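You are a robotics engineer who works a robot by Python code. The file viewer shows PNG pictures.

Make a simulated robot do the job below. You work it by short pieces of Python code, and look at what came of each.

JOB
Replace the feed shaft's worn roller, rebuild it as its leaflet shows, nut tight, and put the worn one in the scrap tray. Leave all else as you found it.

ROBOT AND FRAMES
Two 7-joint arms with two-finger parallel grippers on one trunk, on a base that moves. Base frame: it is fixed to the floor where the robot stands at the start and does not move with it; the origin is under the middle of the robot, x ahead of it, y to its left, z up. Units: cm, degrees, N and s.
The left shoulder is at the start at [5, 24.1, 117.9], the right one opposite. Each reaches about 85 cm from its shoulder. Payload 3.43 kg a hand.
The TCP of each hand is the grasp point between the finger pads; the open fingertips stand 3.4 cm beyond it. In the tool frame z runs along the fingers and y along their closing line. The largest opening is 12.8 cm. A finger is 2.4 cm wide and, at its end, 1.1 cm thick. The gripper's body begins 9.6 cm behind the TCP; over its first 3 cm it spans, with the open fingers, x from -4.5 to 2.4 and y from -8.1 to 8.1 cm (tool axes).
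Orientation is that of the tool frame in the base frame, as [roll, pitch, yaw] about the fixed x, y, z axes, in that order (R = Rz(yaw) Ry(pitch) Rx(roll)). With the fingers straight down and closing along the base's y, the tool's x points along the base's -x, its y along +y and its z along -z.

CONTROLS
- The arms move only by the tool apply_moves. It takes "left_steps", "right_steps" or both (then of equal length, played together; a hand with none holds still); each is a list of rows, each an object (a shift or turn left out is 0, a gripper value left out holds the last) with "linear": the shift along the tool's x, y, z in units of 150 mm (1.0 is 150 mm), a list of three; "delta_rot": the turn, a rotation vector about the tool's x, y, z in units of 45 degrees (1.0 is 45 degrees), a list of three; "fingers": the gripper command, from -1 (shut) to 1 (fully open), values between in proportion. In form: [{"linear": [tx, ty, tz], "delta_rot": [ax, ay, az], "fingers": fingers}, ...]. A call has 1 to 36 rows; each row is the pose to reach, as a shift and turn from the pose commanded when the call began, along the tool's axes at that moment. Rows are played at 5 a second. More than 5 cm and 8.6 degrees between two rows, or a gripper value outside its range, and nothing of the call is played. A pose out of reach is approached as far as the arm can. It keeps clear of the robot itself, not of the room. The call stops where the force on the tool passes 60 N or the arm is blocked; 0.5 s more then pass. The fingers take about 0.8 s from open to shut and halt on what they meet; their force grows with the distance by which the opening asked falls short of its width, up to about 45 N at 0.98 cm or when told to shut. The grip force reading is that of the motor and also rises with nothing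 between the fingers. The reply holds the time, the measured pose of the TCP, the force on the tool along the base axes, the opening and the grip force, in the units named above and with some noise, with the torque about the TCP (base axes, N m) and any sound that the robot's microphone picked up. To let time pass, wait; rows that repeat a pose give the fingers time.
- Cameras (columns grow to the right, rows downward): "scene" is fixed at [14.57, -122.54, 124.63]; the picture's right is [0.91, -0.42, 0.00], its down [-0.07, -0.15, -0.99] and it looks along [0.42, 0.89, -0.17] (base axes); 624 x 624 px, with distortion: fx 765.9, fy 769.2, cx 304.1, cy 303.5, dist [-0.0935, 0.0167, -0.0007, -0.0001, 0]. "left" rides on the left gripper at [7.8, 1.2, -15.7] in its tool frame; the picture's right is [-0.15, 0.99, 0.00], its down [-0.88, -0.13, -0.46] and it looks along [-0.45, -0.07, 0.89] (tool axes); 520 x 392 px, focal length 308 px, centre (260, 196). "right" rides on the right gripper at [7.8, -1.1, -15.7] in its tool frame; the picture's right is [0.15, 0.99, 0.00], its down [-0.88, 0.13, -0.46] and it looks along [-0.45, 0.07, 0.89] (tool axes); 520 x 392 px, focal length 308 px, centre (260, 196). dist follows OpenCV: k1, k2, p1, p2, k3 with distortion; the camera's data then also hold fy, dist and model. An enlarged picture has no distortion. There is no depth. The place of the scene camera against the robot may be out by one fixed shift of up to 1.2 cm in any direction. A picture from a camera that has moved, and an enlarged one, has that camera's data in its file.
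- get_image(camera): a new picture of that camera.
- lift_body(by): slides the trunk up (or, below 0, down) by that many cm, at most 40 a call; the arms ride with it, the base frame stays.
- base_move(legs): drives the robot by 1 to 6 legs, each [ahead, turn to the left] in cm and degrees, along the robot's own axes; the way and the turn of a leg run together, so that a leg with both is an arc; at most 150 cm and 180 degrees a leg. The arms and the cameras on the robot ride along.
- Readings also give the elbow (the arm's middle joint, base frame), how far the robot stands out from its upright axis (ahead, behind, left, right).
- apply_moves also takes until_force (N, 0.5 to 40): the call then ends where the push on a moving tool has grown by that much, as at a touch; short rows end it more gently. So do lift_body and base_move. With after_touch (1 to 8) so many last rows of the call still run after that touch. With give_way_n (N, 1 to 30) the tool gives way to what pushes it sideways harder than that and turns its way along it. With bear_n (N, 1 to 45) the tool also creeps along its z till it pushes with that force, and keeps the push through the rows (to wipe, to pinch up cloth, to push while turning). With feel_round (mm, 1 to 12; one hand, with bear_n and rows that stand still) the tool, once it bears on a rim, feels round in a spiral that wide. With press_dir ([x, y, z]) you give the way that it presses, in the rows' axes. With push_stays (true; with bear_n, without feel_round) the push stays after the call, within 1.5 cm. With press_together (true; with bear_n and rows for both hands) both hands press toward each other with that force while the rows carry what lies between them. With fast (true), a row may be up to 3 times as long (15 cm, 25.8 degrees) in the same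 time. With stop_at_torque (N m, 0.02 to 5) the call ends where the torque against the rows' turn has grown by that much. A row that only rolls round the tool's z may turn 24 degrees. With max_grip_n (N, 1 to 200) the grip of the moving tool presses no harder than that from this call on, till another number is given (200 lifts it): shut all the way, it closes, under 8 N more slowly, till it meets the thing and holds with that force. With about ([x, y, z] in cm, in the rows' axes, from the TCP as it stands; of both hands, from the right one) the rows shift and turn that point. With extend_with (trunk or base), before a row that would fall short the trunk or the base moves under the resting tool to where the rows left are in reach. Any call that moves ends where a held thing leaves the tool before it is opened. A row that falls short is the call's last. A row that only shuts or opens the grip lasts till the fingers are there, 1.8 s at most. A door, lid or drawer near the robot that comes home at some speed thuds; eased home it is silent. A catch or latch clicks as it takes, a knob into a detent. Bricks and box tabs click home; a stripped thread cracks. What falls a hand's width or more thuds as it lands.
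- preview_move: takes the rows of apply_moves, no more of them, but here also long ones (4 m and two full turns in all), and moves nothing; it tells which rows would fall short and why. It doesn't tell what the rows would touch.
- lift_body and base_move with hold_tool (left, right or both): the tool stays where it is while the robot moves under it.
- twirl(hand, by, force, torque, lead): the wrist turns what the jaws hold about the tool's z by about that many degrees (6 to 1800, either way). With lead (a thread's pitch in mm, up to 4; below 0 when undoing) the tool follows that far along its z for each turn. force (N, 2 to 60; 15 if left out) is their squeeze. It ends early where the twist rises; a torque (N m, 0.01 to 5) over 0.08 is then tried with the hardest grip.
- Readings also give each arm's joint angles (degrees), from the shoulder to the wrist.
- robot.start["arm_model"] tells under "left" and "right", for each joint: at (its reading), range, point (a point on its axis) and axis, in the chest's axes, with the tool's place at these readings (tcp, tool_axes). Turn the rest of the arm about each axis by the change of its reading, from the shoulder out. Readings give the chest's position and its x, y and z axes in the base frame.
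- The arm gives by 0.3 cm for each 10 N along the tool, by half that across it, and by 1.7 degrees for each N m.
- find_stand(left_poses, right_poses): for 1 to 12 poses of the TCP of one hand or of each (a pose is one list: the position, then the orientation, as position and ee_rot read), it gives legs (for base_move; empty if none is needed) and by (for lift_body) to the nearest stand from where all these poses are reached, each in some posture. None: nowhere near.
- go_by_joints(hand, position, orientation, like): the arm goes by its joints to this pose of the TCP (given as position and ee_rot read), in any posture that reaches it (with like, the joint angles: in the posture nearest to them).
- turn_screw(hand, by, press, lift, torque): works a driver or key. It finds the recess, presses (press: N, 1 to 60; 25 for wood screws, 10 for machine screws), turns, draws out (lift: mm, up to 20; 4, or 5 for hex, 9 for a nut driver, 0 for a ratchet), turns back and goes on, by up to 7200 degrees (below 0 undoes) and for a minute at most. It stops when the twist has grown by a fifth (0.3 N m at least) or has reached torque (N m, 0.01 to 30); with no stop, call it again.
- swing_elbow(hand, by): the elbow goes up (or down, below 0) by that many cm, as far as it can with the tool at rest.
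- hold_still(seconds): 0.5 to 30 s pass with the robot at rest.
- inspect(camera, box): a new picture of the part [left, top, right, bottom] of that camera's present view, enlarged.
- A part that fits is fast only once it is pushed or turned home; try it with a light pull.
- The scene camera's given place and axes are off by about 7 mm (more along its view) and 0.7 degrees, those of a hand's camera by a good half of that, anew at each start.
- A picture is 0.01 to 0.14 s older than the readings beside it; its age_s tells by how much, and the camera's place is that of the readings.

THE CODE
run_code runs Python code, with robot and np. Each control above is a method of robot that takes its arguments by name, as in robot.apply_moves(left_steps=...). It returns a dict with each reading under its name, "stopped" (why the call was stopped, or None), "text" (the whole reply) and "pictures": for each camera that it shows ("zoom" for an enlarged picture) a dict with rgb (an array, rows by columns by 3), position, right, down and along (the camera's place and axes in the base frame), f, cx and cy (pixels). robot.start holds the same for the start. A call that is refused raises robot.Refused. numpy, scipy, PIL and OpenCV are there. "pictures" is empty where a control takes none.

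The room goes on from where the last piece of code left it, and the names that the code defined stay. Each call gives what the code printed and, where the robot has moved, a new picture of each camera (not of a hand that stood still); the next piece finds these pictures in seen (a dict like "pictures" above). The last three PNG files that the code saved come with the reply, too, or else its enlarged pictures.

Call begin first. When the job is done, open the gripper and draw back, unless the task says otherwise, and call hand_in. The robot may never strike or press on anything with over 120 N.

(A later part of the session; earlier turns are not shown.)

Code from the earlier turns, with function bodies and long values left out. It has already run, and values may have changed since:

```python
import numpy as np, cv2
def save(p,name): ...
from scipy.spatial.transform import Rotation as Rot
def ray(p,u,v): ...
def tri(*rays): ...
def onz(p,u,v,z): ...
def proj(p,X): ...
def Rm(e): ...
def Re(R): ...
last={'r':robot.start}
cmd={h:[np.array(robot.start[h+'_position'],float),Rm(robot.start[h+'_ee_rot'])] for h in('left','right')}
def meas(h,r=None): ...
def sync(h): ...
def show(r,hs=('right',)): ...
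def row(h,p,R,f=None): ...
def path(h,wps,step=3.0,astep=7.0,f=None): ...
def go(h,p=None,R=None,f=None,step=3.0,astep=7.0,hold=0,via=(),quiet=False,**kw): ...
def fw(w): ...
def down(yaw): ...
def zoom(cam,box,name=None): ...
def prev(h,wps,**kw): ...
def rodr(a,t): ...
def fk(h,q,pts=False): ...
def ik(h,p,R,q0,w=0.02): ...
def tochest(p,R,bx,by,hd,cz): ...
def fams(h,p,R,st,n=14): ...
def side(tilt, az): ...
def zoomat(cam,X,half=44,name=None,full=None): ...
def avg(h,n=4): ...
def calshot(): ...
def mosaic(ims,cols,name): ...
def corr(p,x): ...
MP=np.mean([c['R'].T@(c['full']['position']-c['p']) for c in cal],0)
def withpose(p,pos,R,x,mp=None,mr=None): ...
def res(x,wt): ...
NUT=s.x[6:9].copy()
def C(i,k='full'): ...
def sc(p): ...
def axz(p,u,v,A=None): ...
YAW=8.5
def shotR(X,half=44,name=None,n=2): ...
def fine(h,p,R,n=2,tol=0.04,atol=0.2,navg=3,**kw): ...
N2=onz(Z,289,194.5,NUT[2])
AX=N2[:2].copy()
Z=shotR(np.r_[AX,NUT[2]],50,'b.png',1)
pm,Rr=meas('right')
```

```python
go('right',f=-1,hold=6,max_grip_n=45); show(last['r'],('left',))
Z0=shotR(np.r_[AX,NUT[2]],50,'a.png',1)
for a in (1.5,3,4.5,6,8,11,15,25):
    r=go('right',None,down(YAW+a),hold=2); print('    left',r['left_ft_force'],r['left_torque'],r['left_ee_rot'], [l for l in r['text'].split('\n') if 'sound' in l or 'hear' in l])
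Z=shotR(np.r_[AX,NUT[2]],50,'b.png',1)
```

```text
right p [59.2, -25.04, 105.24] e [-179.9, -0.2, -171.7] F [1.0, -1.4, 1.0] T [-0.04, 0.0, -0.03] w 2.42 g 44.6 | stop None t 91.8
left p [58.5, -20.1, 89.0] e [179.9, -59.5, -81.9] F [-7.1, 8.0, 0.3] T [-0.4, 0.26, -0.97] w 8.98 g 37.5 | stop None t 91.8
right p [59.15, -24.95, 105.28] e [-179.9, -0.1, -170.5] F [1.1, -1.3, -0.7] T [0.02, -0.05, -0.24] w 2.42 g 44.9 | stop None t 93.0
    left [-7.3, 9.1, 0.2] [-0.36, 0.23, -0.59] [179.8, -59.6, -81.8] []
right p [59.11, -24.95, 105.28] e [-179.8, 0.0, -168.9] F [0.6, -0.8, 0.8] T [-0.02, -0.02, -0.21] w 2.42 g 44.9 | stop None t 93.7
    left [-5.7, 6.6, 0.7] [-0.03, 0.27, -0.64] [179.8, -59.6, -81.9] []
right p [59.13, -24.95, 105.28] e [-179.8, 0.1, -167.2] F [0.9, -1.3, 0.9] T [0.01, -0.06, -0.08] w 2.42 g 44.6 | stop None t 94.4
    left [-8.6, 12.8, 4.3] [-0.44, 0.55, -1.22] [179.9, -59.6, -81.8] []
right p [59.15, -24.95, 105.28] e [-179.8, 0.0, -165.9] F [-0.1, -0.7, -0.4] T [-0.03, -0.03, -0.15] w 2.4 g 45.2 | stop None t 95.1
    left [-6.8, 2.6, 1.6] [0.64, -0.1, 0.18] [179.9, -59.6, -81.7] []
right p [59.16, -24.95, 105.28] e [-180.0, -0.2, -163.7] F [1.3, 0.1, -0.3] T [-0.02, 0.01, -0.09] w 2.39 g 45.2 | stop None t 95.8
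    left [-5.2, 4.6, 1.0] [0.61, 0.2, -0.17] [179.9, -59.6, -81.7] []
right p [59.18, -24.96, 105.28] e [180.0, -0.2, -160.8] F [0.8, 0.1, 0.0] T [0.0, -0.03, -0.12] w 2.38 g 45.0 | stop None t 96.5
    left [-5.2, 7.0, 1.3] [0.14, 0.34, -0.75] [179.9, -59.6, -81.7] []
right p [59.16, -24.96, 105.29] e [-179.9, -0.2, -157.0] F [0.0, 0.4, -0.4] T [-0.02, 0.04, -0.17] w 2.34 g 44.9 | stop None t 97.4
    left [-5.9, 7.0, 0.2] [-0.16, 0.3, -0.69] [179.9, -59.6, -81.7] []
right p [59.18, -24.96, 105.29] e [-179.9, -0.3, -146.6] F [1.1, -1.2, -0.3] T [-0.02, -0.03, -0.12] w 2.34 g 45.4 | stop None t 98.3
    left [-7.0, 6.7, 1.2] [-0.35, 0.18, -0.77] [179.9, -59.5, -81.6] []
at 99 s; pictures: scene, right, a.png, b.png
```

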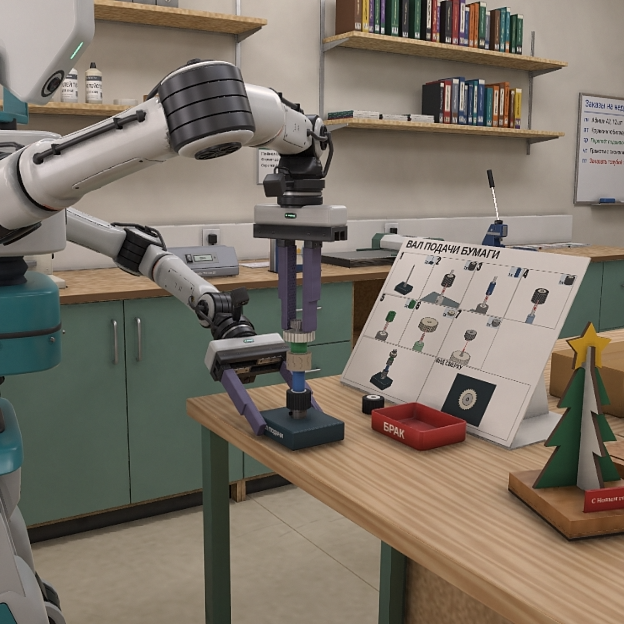

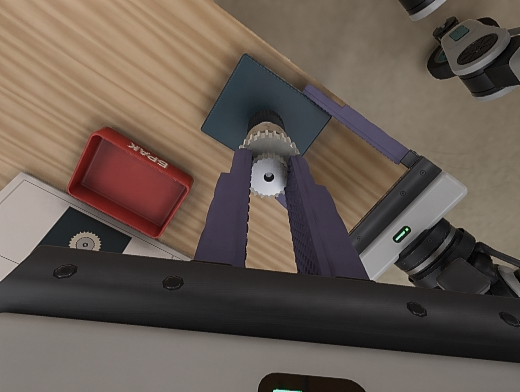

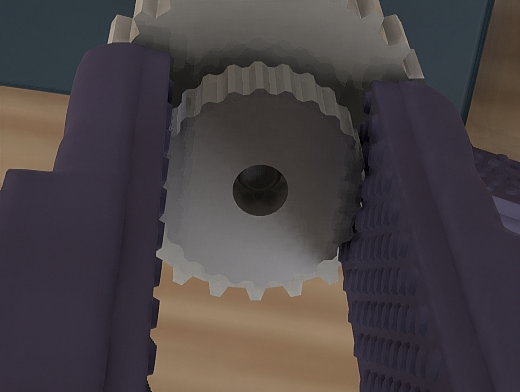

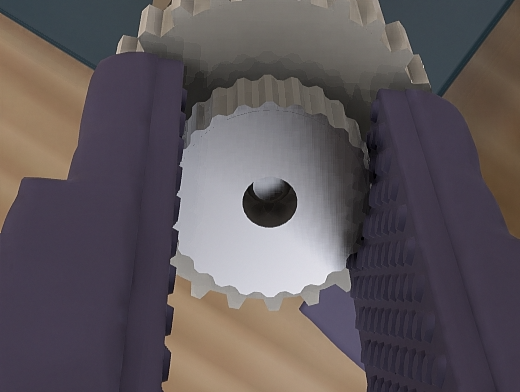

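```python
SA=zoom('scene',[248,280,352,384],'a.png')
r=robot.twirl(hand='right',by=-360,force=30,lead=-1.0); last['r']=r; print(r['text']); sync('right')
SB=zoom('scene',[248,280,352,384],'b.png')
Z=shotR(np.r_[AX,NUT[2]],50,'c.png',1)
```

```text
clock: 139.1
left_position: [58.23, -19.95, 88.98]
left_ee_rot: [180.0, -59.8, -82.0]
left_ft_force: [0.0, 0.3, 0.0]
left_mean force: [-0.82, 1.26, 0.24]
left_torque: [0.37, 0.38, -0.38]
left_width: 8.98
left_grasp_force: 37.9
left_joint angles: [67.7, 11.4, -99.0, 86.1, -102.2, 16.4, -10.6]
left_elbow: [48.06, 28.33, 109.04]
right_position: [59.11, -24.53, 105.64]
right_ee_rot: [-179.7, -0.5, -147.0]
right_ft_force: [-0.8, 0.2, -0.8]
right_mean force: [-0.74, 0.22, -0.28]
right_torque: [-0.04, -0.03, 0.01]
right_width: 3.79
right_grasp_force: 0.1
right_joint angles: [90.0, 51.0, -74.8, 105.1, 94.1, -105.3, 21.6]
right_elbow: [41.02, -47.33, 121.58]
trunk travel left (down, up): [-38.0, 2.1]
robot x, y, heading: [15.23, 0.05, -0.2]
stands out: [49.9, 28.0, 34.3, 53.8]
chest position: [14.87, 0.03, 120.9]
chest axes: [[1.0, 0.0, 0.0001], [0.0, 1.0, -0.0002], [-0.0001, 0.0002, 1.0]]
fingers rolled: -360.0
strokes: 5
at 140 s; pictures: scene, right, left, a.png, b.png, c.png
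```

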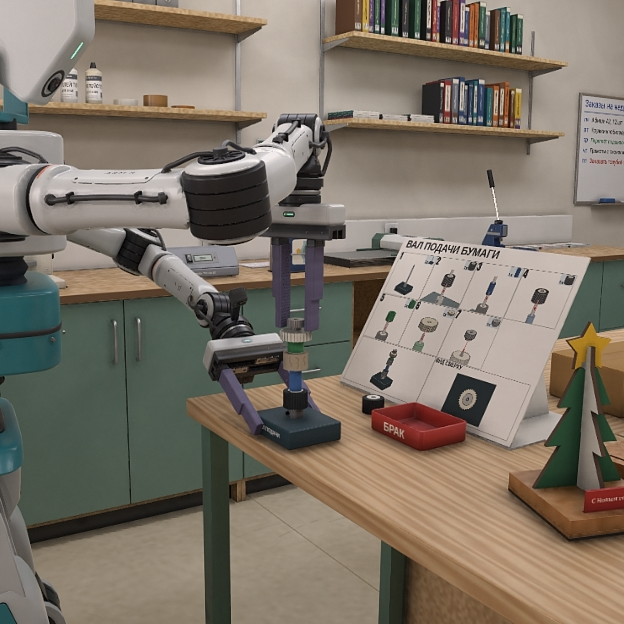

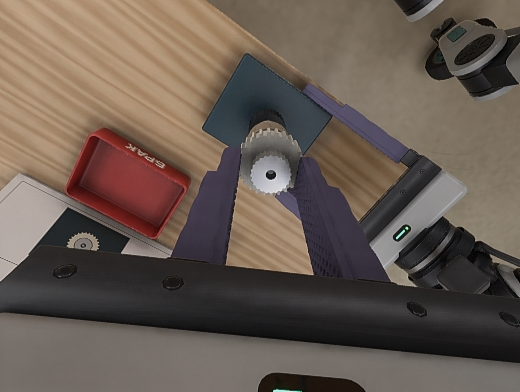

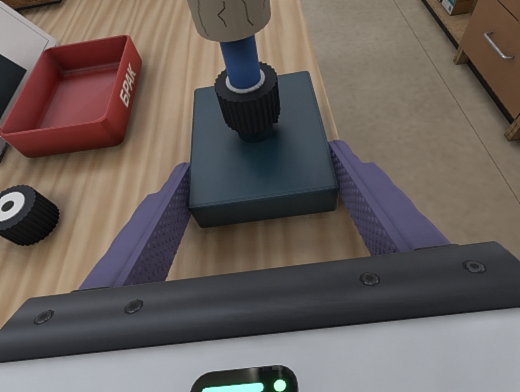

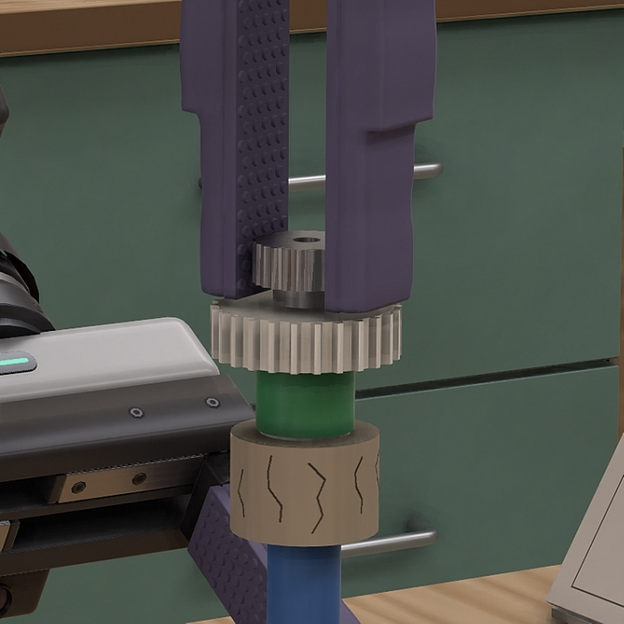

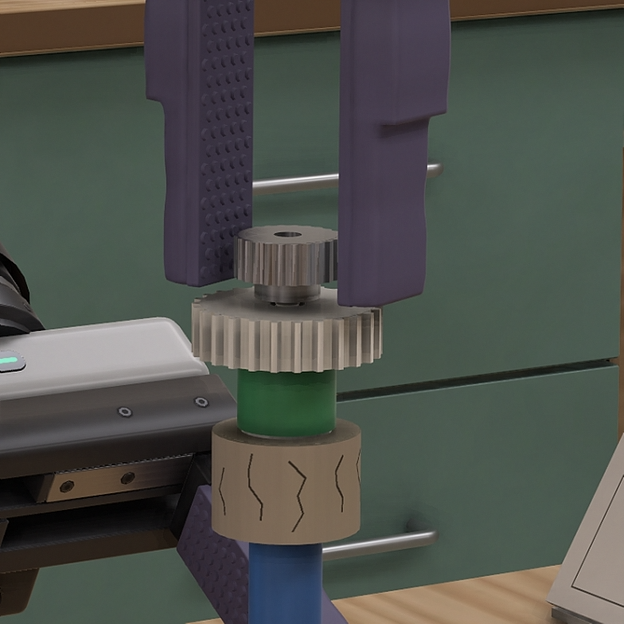

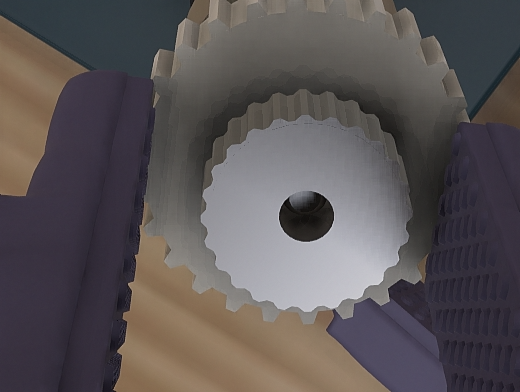

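```python
r=robot.swing_elbow(hand='right',by=8); last['r']=r; show(r); print(r['right_joint angles'],r['right_elbow'])
Z=shotR([59.0,-24.6,103.2],50,'a.png',1); show(last['r'],('left','right'))
pm,Rr=meas('right'); print('axis pixel',proj(Z,pm+Rr[:,2]*(pm[2]-103.22)))
```

```text
right p [59.11, -24.51, 105.65] e [-179.7, -0.4, -147.0] F [0.6, -0.7, 1.0] T [-0.03, -0.05, -0.02] w 3.79 g 0.0 | stop None t 140.8
[114.9, 50.8, -106.5, 105.0, 105.8, -89.6, 18.8] [39.33, -46.56, 129.11]
left p [58.2, -19.9, 88.98] e [179.9, -59.7, -82.2] F [-1.8, 1.2, 0.3] T [0.77, -0.11, 0.11] w 8.98 g 38.0 | stop None t 141.3
right p [59.09, -24.52, 105.65] e [-179.8, -0.5, -147.0] F [-0.7, 0.5, -0.9] T [0.0, -0.02, 0.0] w 3.79 g 0.0 | stop None t 141.3
axis pixel [259.86 204.19]
at 141 s; pictures: scene, a.png
```

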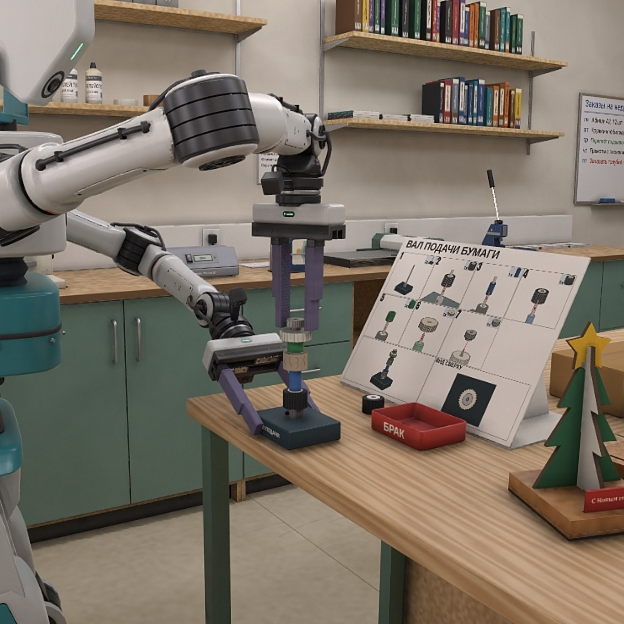

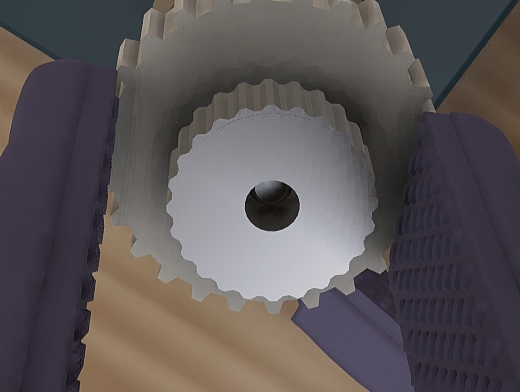

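```python
N2=onz(Z,272.5,205.5,103.22); print(N2); AX=N2[:2].copy(); sync('right')
go('right',[*AX,105.3],down(YAW),hold=2)
Z=shotR(np.r_[AX,103.22],50,'a.png',1); pm,Rr=meas('right'); print('axis pixel',proj(Z,pm+Rr[:,2]*(pm[2]-103.22)))
r=robot.twirl(hand='right',by=-720,force=15,lead=-1.0); last['r']=r; show(r,('left','right')); print(r['text'].split('chest axes')[1]); print(r['right_joint angles'],r['right_elbow']); sync('right')
SB=zoom('scene',[248,280,352,384],'b.png')
Z=shotR(np.r_[AX,103.4],50,'c.png',1); pm,Rr=meas('right'); print('axis pixel',proj(Z,pm+Rr[:,2]*(pm[2]-103.42)))
```

```text
[ 58.99 -24.41 103.22]
right p [58.98, -24.49, 105.16] e [-179.9, -0.2, -171.5] F [0.0, -0.4, 1.2] T [-0.01, -0.05, -0.03] w 3.79 g 0.1 | stop None t 142.6
axis pixel [255.63 191.2 ]
left p [57.73, -19.43, 89.08] e [179.7, -59.7, -82.5] F [-0.5, 1.7, -0.4] T [-0.33, -0.37, 0.03] w 8.98 g 37.8 | stop None t 192.3
right p [58.43, -24.12, 105.5] e [179.7, 0.6, 9.0] F [0.2, -0.3, -0.6] T [0.03, -0.02, 0.0] w 3.81 g 0.0 | stop None t 192.3
: [[1.0, 0.0, 0.0], [0.0, 1.0, -0.0001], [0.0, 0.0001, 1.0]]
fingers rolled: -720.0
strokes: 5
[77.8, 47.9, -59.4, 106.7, 88.4, -113.6, -132.8] [41.42, -45.97, 117.37]
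axis pixel [224.14 233.5 ]
at 193 s; pictures: scene, right, left, a.png, b.png, c.png
```

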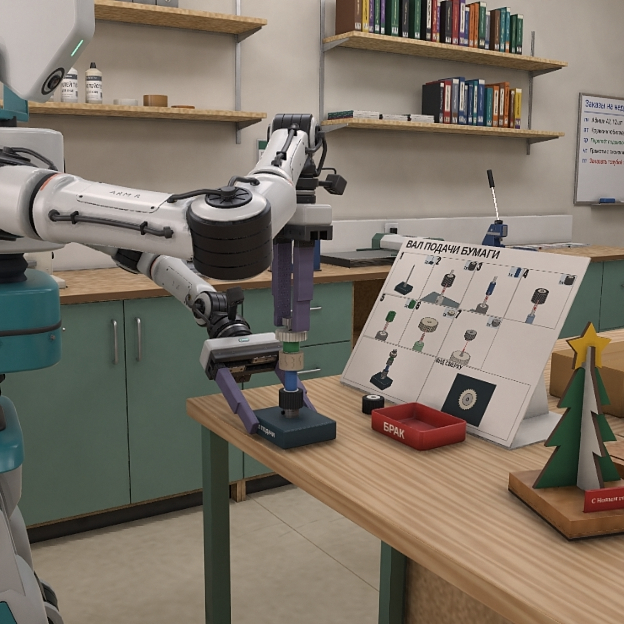

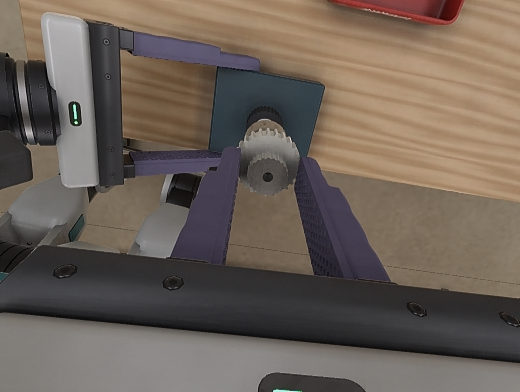

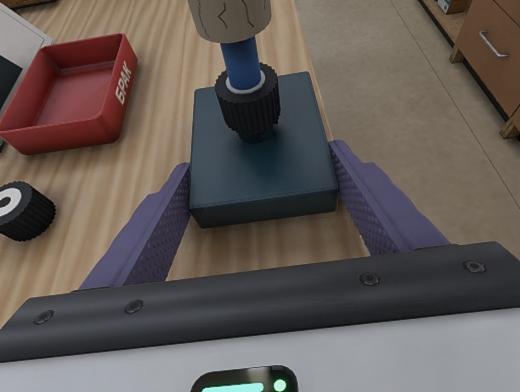

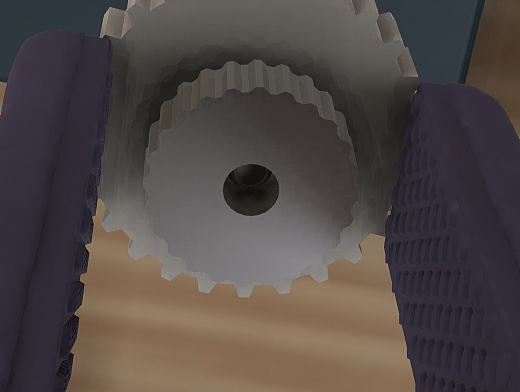

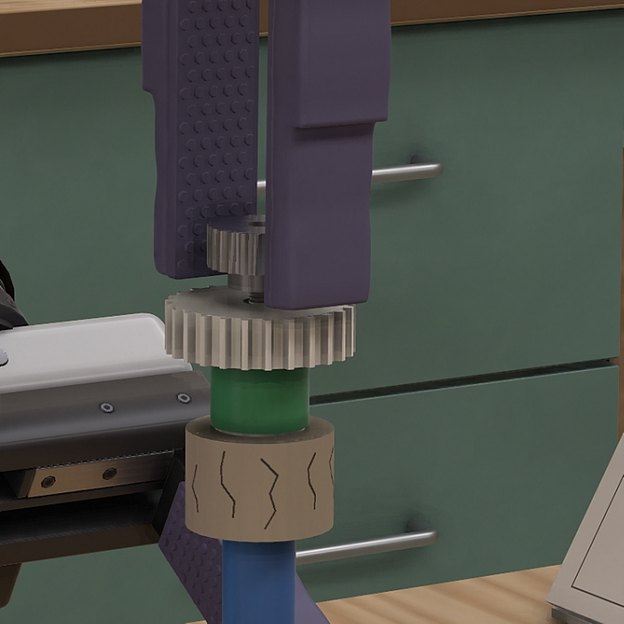

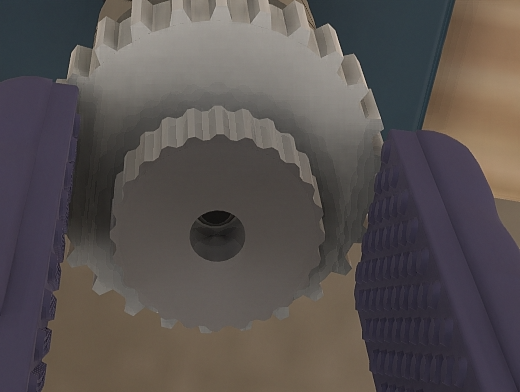

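```python
pm,Rr=meas('right')
go('right',pm+[0,0,4],None,f=fw(4.5),hold=1)
go('right',[59.36,-25.3,110],down(YAW),via=[(None,down(100))],astep=8)
r=robot.swing_elbow(hand='right',by=15); last['r']=r; print(r['right_joint angles'],r['right_elbow'])
sync('left')
go('left',[58.85,-20.3,88.98],side(30,YAW-90),step=0.25,hold=2)
go('left',f=fw(9.7),hold=5)
Z=shotR(np.r_[59.36,-25.3,103.45],50,'a.png',1); show(last['r'],('left','right'))
zoom('scene',[240,310,400,470],'b.png')
```

```text
right p [58.26, -24.23, 109.51] e [179.7, 0.6, 9.0] F [0.1, 0.6, -0.6] T [0.01, 0.02, 0.0] w 4.51 g 0.1 | stop None t 193.7
right p [59.34, -25.47, 110.04] e [-179.9, 0.0, -171.7] F [-0.4, 0.1, 0.3] T [0.0, 0.0, 0.01] w 4.51 g 0.1 | stop None t 199.0
[147.3, 35.8, -146.4, 102.1, 131.7, -71.6, 27.8] [35.22, -41.11, 141.73]
left p [58.34, -20.16, 89.06] e [179.6, -59.5, -81.7] F [-8.3, 11.0, 2.0] T [-0.32, 0.56, -0.78] w 8.99 g 37.8 | stop None t 202.5
left p [58.33, -20.14, 89.06] e [179.7, -59.6, -81.9] F [0.0, 0.0, 1.0] T [-0.04, -0.01, 0.01] w 9.68 g 0.1 | stop None t 205.2
left p [58.34, -20.14, 89.06] e [179.7, -59.6, -81.9] F [0.1, 0.9, -0.1] T [-0.01, -0.02, 0.01] w 9.68 g 0.0 | stop None t 205.7
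right p [59.37, -25.4, 109.94] e [179.9, 0.0, -171.5] F [-0.2, 0.3, 0.1] T [-0.01, -0.01, -0.01] w 4.51 g 0.0 | stop None t 205.7
at 206 s; pictures: scene, right, left, a.png, b.png
```

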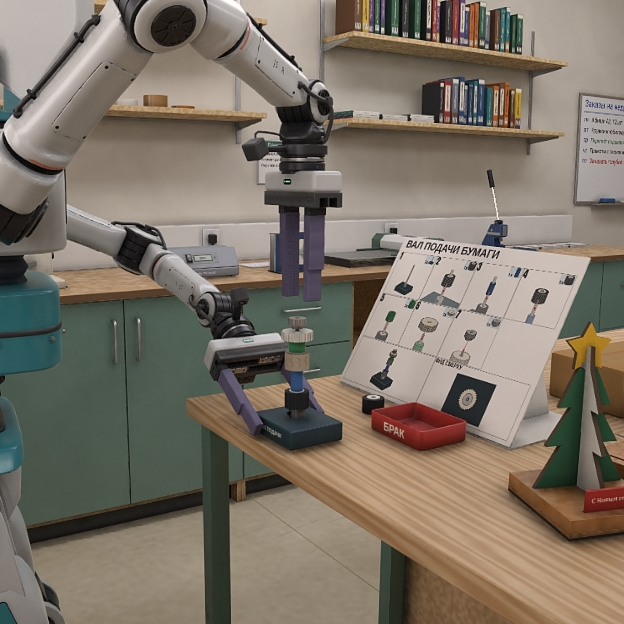

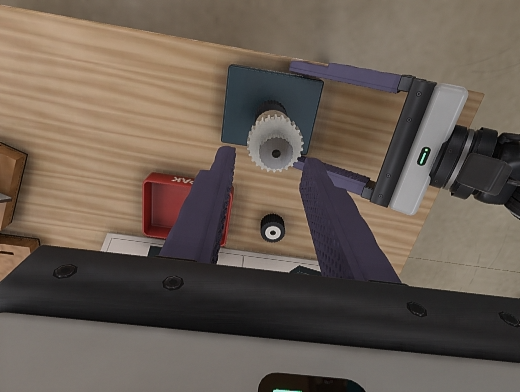

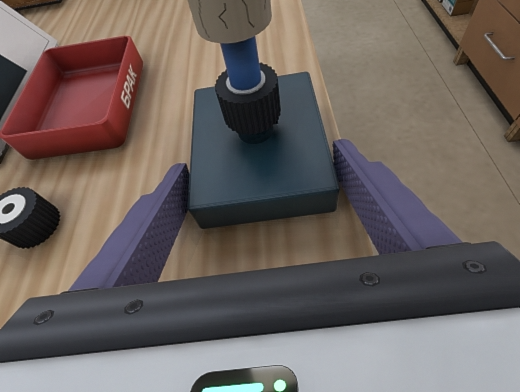

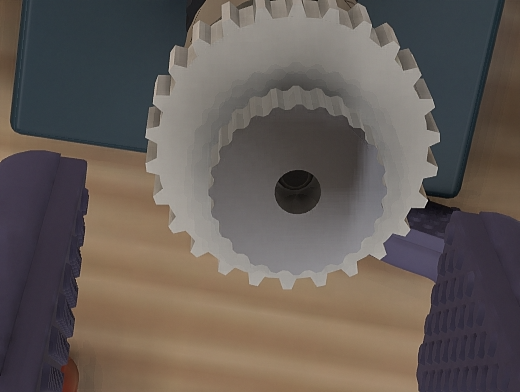

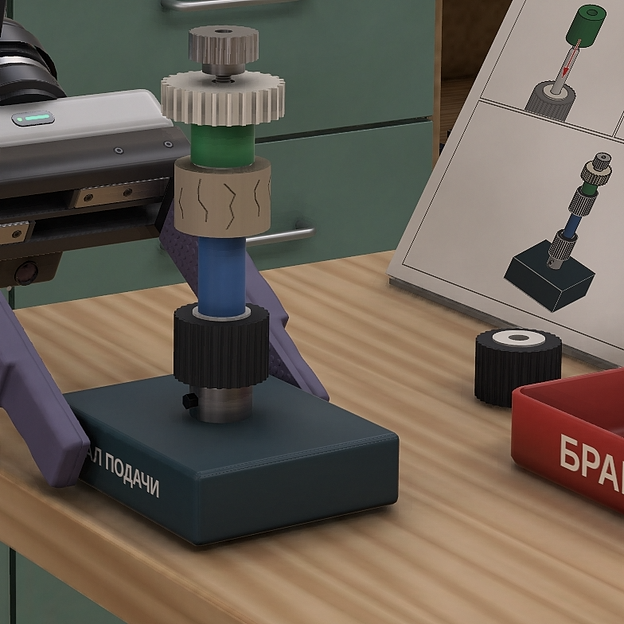

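```python
N2=onz(Z,297.5,192,103.44); print(N2); AX=N2[:2].copy()
r=robot.swing_elbow(hand='right',by=-5); last['r']=r; print(r['right_joint angles'],r['right_elbow']); sync('right'); sync('left')
go('right',[*AX,108.5],down(YAW),hold=1)
go('right',[*AX,105.6],down(YAW),hold=2,step=1)
def axpix(Z,z):
    pm,Rr=meas('right'); return proj(Z,pm+Rr[:,2]*(pm[2]-z))
Z=shotR(np.r_[AX,103.44],50,'a.png',1); print('axis pixel',axpix(Z,103.44))
```

```text
[ 59.15 -24.78 103.44]
[135.5, 45.4, -127.5, 102.1, 119.2, -82.7, 35.9] [36.91, -45.09, 136.21]
right p [59.0, -24.71, 108.6] e [-180.0, 0.0, -171.5] F [-0.5, -0.8, -0.1] T [-0.01, 0.02, 0.02] w 4.51 g 0.0 | stop None t 207.3
right p [58.98, -24.77, 105.67] e [-180.0, 0.0, -171.5] F [0.1, -0.4, 0.2] T [-0.04, -0.04, 0.02] w 4.51 g 0.1 | stop None t 208.5
axis pixel [265.32 183.96]
at 209 s; pictures: scene, right, a.png
```

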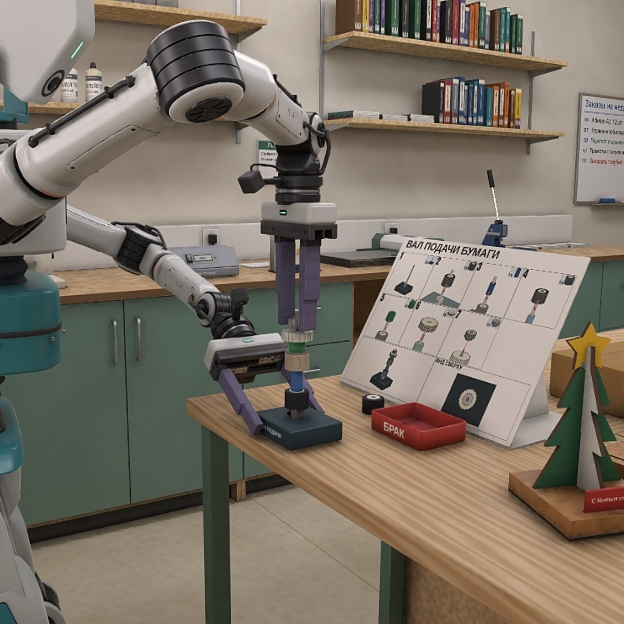

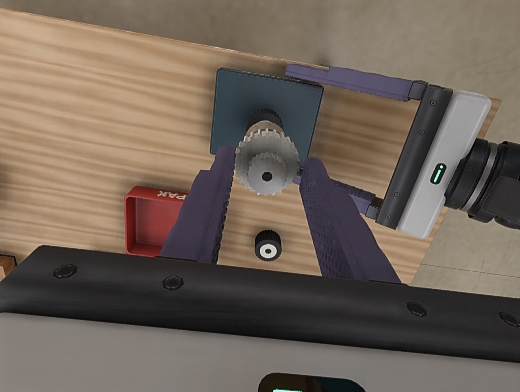

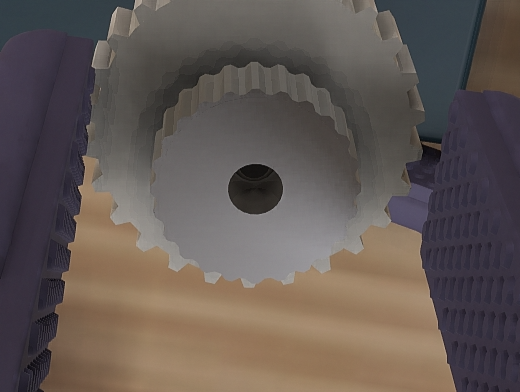

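```python
N2=onz(Z,255.5,189,103.44); print(N2); AX=N2[:2].copy(); sync('right')
go('right',[*AX,105.6],down(YAW),hold=2)
def tw(by,ztop,force=15,lead=-1.0,**kw):
    global Z,SB
    r=robot.twirl(hand='right',by=by,force=force,lead=lead,**kw); last['r']=r; show(r,('left','right')); print(r['text'].split('chest axes')[1].split('\n',1)[1]); print(r['right_joint angles'],r['right_elbow']); sync('right'); sync('left')
    SB=zoom('scene',[248,280,352,384],'b.png')
    Z=shotR(np.r_[meas('right')[0][:2],ztop],50,'c.png',1); print('axis pixel',axpix(Z,ztop))
tw(-1080,103.75)
```

```text
[ 59.08 -24.86 103.44]
right p [59.13, -25.02, 105.49] e [179.9, 0.0, -171.5] F [0.1, -0.3, -0.5] T [-0.01, 0.02, -0.01] w 4.51 g 0.0 | stop None t 209.6
left p [58.35, -20.14, 89.06] e [179.6, -59.7, -81.8] F [-0.2, -0.7, -0.4] T [0.02, -0.01, 0.01] w 9.68 g 0.0 | stop it has come off its thread and is still held t 255.3
right p [59.09, -24.89, 106.21] e [-180.0, 0.1, 18.9] F [-0.2, 0.3, -0.5] T [-0.01, -0.01, -0.02] w 2.37 g 26.4 | stop it has come off its thread and is still held t 255.3
fingers rolled: -550.0
strokes: 6
stopped: it has come off its thread and is still held
[90.7, 51.9, -75.2, 105.5, 94.6, -104.6, -144.5] [40.43, -47.3, 122.2]
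axis pixel [259.82 196.18]
at 256 s; pictures: scene, right, b.png, c.png
```

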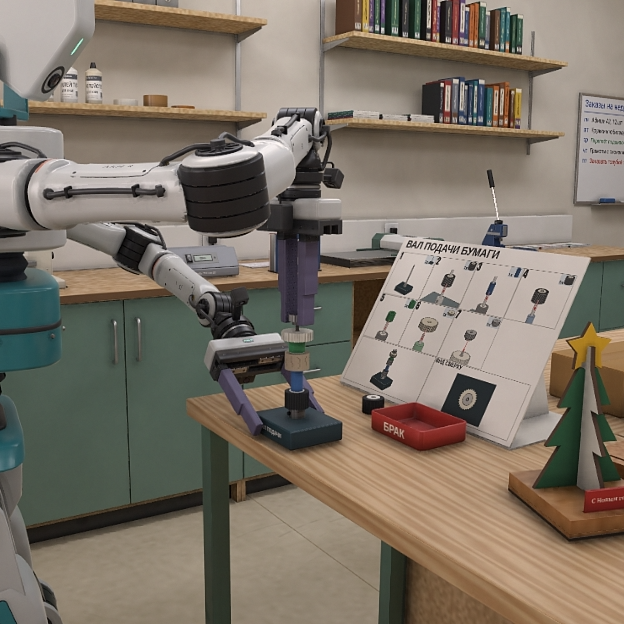

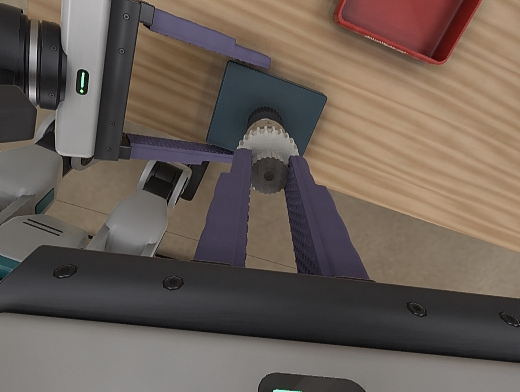

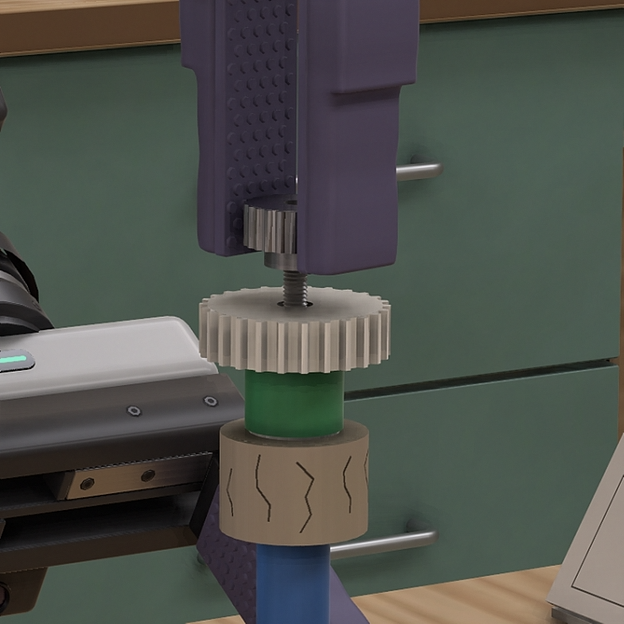

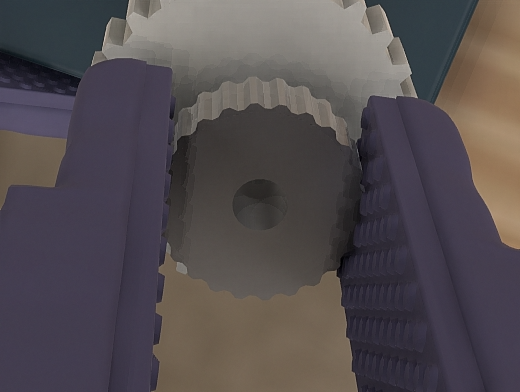

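```python
pm,Rr=meas('right'); AX=pm[:2].copy()
go('right',pm+[0,0,4],None,step=0.7,hold=1)
go('right',[*AX,110.5],down(YAW),via=[(None,down(105))],astep=8)
r=robot.swing_elbow(hand='right',by=7); last['r']=r; print(r['right_joint angles'],r['right_elbow']); sync('right')
Zs=shotR(np.r_[AX,102.7],50,'a.png',1)
SPN=np.array([64.5,-52]);SPG=np.array([63.5,-45.3]);SPS=np.array([62.7,-38.5])
go('right',[*SPN,93],down(YAW),via=[([*SPN,110],down(YAW))],step=2,hold=1)
Z=shotR(np.r_[SPN,90.5],50,'b.png',1)
```

```text
right p [59.0, -24.84, 110.33] e [-180.0, 0.0, 18.9] F [1.3, 0.6, -0.4] T [0.0, 0.0, 0.03] w 2.38 g 44.4 | stop None t 257.3
right p [58.97, -24.9, 110.64] e [-179.9, 0.1, -171.3] F [-0.2, 0.4, -0.2] T [0.02, -0.02, 0.02] w 2.38 g 43.9 | stop None t 262.7
[129.0, 48.2, -118.4, 103.6, 114.5, -86.6, 39.6] [37.67, -46.04, 135.03]
right p [64.37, -51.98, 92.94] e [179.9, 0.2, -171.8] F [-0.4, 0.3, -1.7] T [0.01, -0.01, -0.02] w 2.38 g 44.4 | stop None t 269.7
at 270 s; pictures: scene, right, a.png, b.png
```

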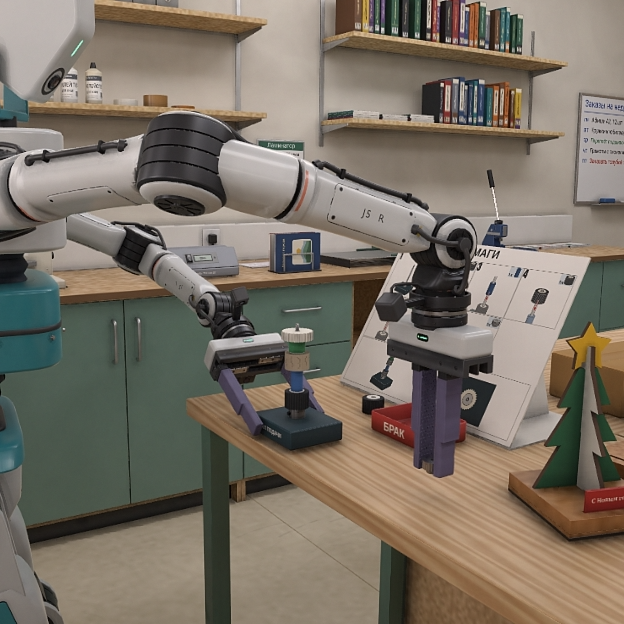

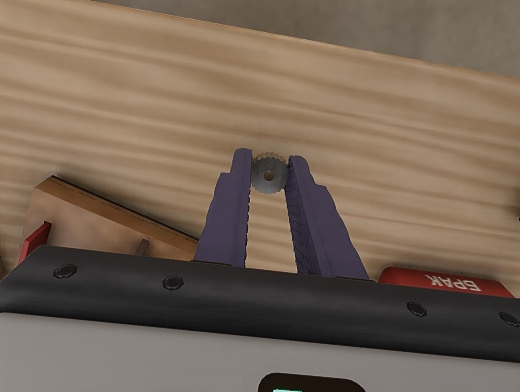

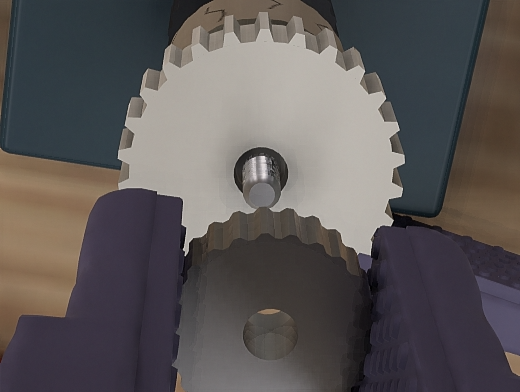

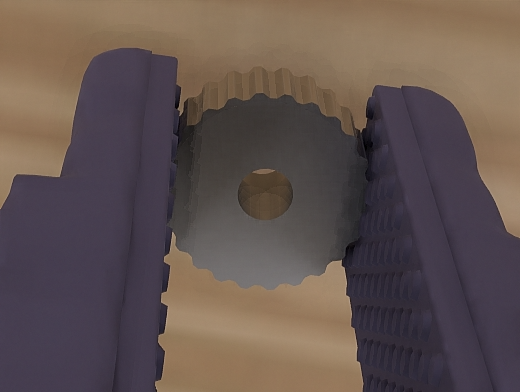

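```python
go('right',[*SPN,90.2],down(YAW),step=1,hold=1,until_force=4)
r=go('right',[*SPN,88.3],down(YAW),step=0.08,until_force=3)
r=robot.hold_still(seconds=1); last['r']=r; show(r); print(r['right_mean force'])
zoom('scene',[400,430,480,510],'a.png')
```

```text
right p [64.47, -52.04, 90.05] e [179.9, 0.1, -171.8] F [-0.2, -0.2, -0.5] T [0.01, 0.01, 0.01] w 2.38 g 44.4 | stop None t 271.7
right p [64.52, -51.92, 89.54] e [179.9, 0.1, -171.8] F [0.3, -1.5, 1.3] T [-0.02, 0.0, -0.02] w 2.38 g 43.4 | stop stopped in row 11 (right hand): the force on the tool changed by as much as was asked; the commanded pose now lies on the row's line, as far along as the tool got t 274.5
right p [64.51, -51.93, 89.54] e [179.9, 0.2, -171.8] F [-1.4, 0.6, 0.1] T [-0.01, 0.0, 0.03] w 2.38 g 44.0 | stop None t 275.5
[0.26, 0.63, 0.2]
at 276 s; pictures: scene, right, a.png
```

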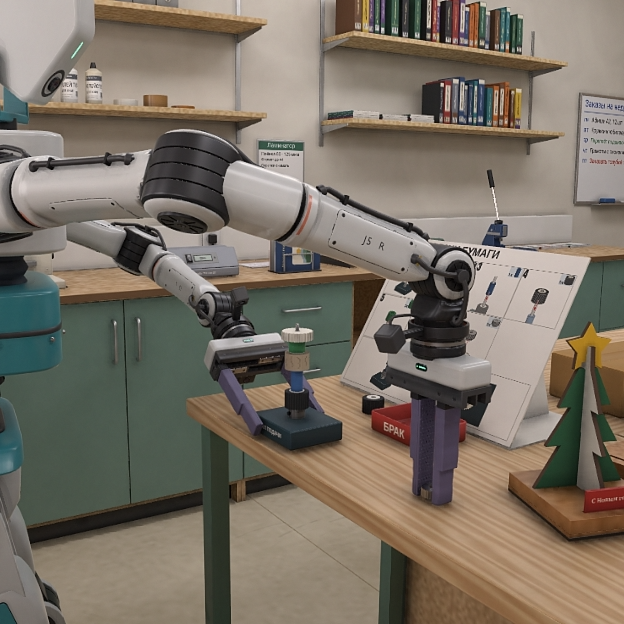

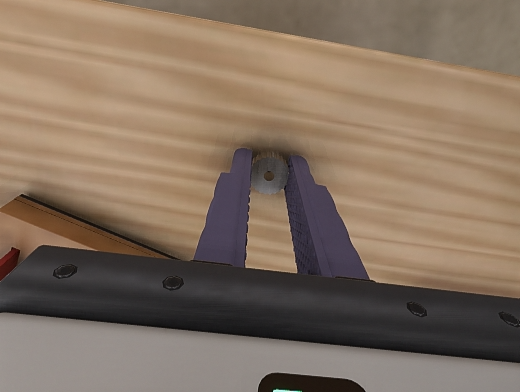

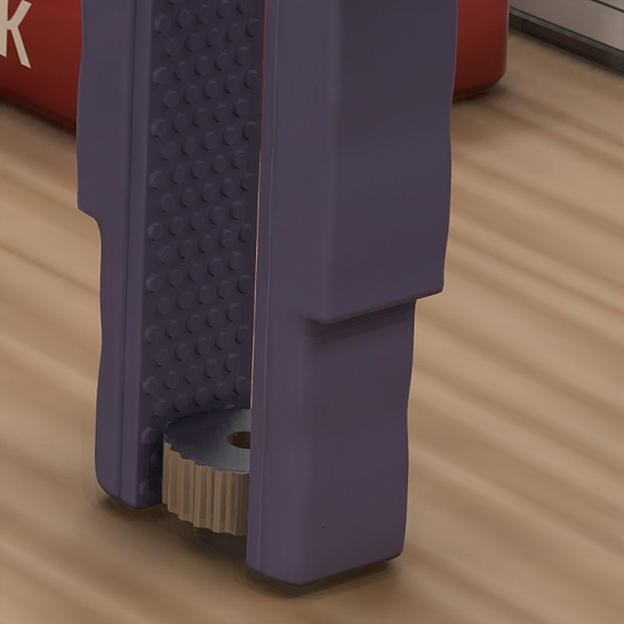

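```python
sync('right')
pm,_=meas('right')
r=go('right',pm-[0,0,0.15],None,step=0.05,hold=3); print(r.get('right_mean force'))
```

```text
right p [64.53, -51.91, 89.54] e [179.9, 0.1, -171.8] F [0.2, 0.6, 1.7] T [0.0, 0.0, -0.02] w 2.38 g 44.1 | stop None t 277.0
[0.36, -0.12, 2.46]
at 277 s; pictures: scene
```

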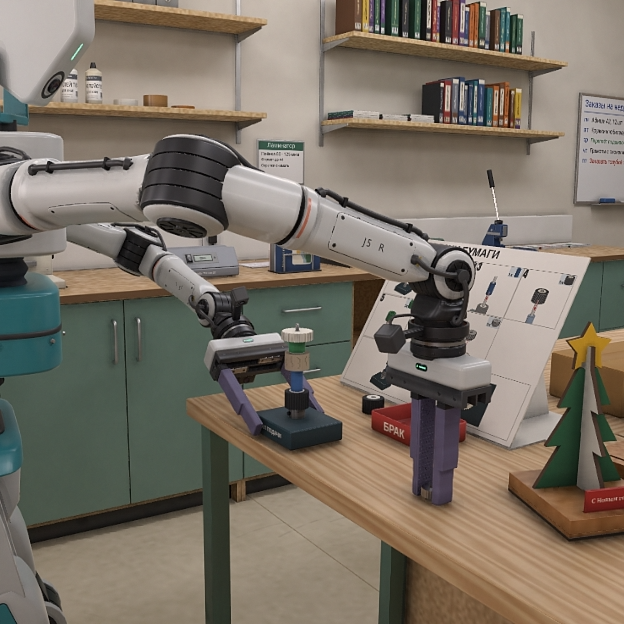

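```python
PN=meas('right')[0].copy()
go('right',f=fw(4.0),hold=5)
ZN=shotR(np.r_[PN[:2],87.3],50,'a.png',1); print('axis pixel',axpix(ZN,87.3)); sync('right')
go('right',[*SPN,95],down(YAW),step=1.5,quiet=True)
go('right',[*AX,109],down(YAW),via=[([*SPN,109],down(YAW))],f=fw(6.2),hold=2)
Zs=shotR(np.r_[AX,102.2],50,'b.png',1); print(proj(Zs,np.r_[AX,101.47]),proj(Zs,np.r_[AX,102.8]))
```

```text
right p [64.38, -52.1, 89.46] e [-180.0, 0.0, -171.8] F [-1.7, -0.1, 1.7] T [-0.03, 0.07, 0.0] w 3.93 g 0.2 | stop None t 278.8
axis pixel [250.1  181.68]
right p [59.12, -24.88, 109.11] e [-180.0, 0.0, -171.5] F [-0.6, 0.3, 0.8] T [0.01, -0.02, -0.01] w 6.14 g 0.1 | stop None t 284.3
[256.81 180.44] [258.77 208.34]
at 285 s; pictures: scene, right, a.png, b.png
```

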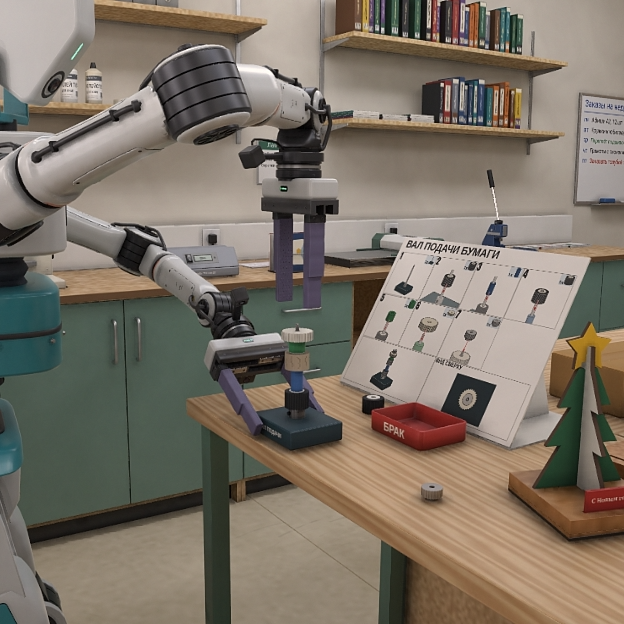

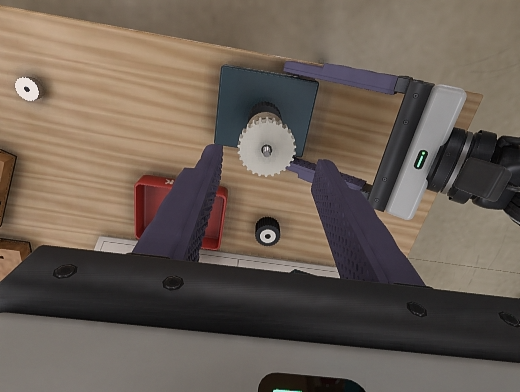

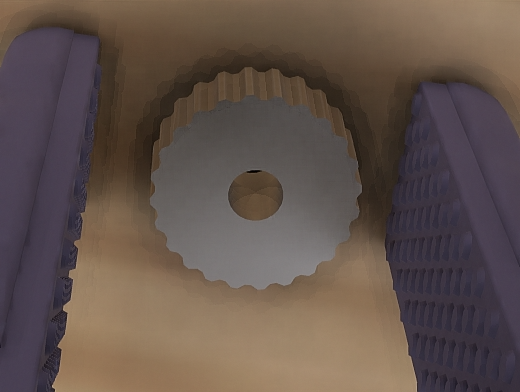

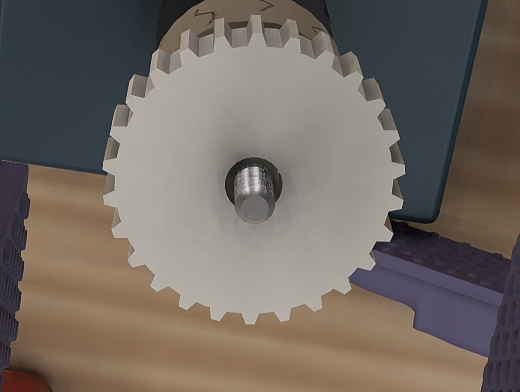

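```python
NUTT=onz(ZN,255.5,195,87.3); print('nut on table',NUTT)
G=onz(Zs,253.5,184.5,101.47); print(G, axz(Zs,255.5,207.5,G)); AX=G[:2].copy(); sync('right')
go('right',[*AX,104.0],down(YAW),step=0.7,hold=2,until_force=5)
Z=shotR(np.r_[AX,101.47],56,'a.png',1); print('axis pixel',axpix(Z,101.47))
zoom('scene',[248,280,352,384],'b.png')
```

```text
nut on table [ 64.53 -51.99  87.3 ]
[ 59.17 -24.92 101.47] (np.float64(102.57), np.float64(0.01))
right p [59.1, -24.9, 103.88] e [179.9, 0.0, -171.5] F [0.1, -0.3, -0.5] T [0.02, -0.01, -0.04] w 6.14 g 0.0 | stop None t 287.4
axis pixel [264.46 191.79]
at 288 s; pictures: scene, right, a.png, b.png
```

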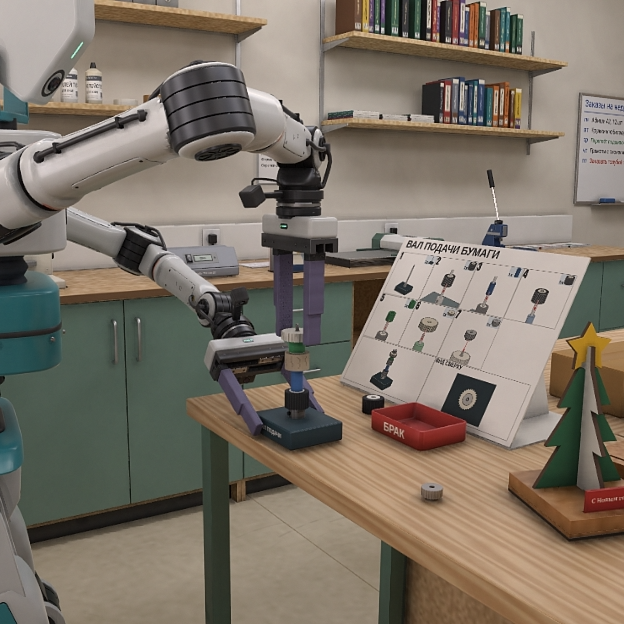

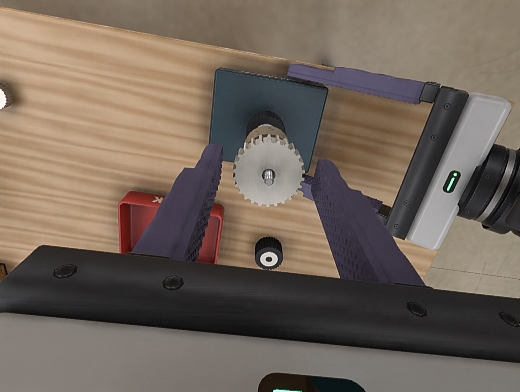

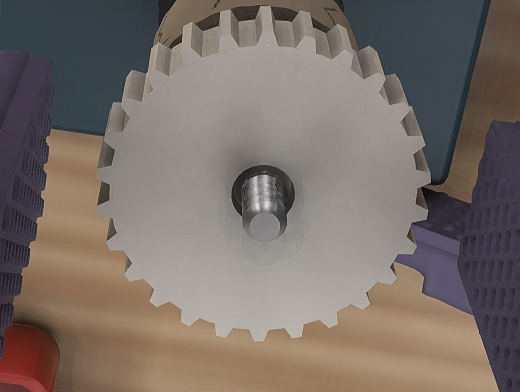

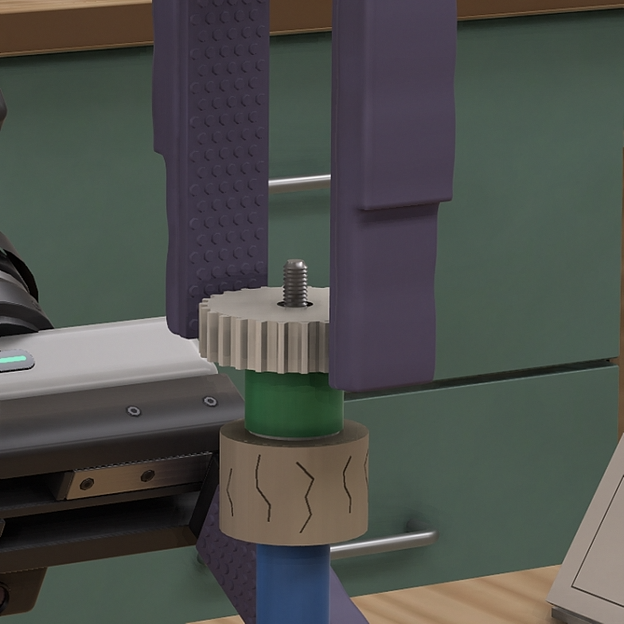

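```python
MP0=MP.copy(); MP=MP0+np.array([0,0,-0.3])
G=onz(Z,263,195,101.47); print(G); AX=G[:2].copy(); sync('right')
go('right',[*AX,104.25],down(YAW),hold=2)
go('right',f=-1,hold=6,max_grip_n=20)
GRIP_G=dict(p=meas('right')[0].copy()); GRIP_G['Z']=shotR(np.r_[AX,101.77],56,'a.png',1); print(axpix(GRIP_G['Z'],101.77))
pm=cmd['right'][0]
r=go('right',pm+[0,0,3.5],None,step=0.3,hold=1,until_force=6)
zoom('scene',[248,280,352,384],'b.png'); SR=zoom('scene',[330,350,434,454],'c.png')
```

```text
[ 59.15 -24.91 101.47]
right p [59.08, -24.7, 104.2] e [179.9, 0.0, -171.5] F [0.0, -0.3, -0.2] T [-0.02, 0.02, 0.02] w 6.14 g 0.1 | stop None t 288.6
right p [59.08, -24.7, 104.2] e [179.9, 0.0, -171.5] F [0.1, 0.9, -0.1] T [0.02, -0.01, -0.03] w 4.2 g 17.3 | stop None t 291.4
[277.91 195.25]
right p [59.19, -24.78, 107.69] e [179.9, 0.0, -171.5] F [0.3, -0.3, -0.2] T [0.03, 0.02, 0.04] w 4.2 g 17.6 | stop None t 294.9
at 295 s; pictures: scene, right, a.png, b.png, c.png
```

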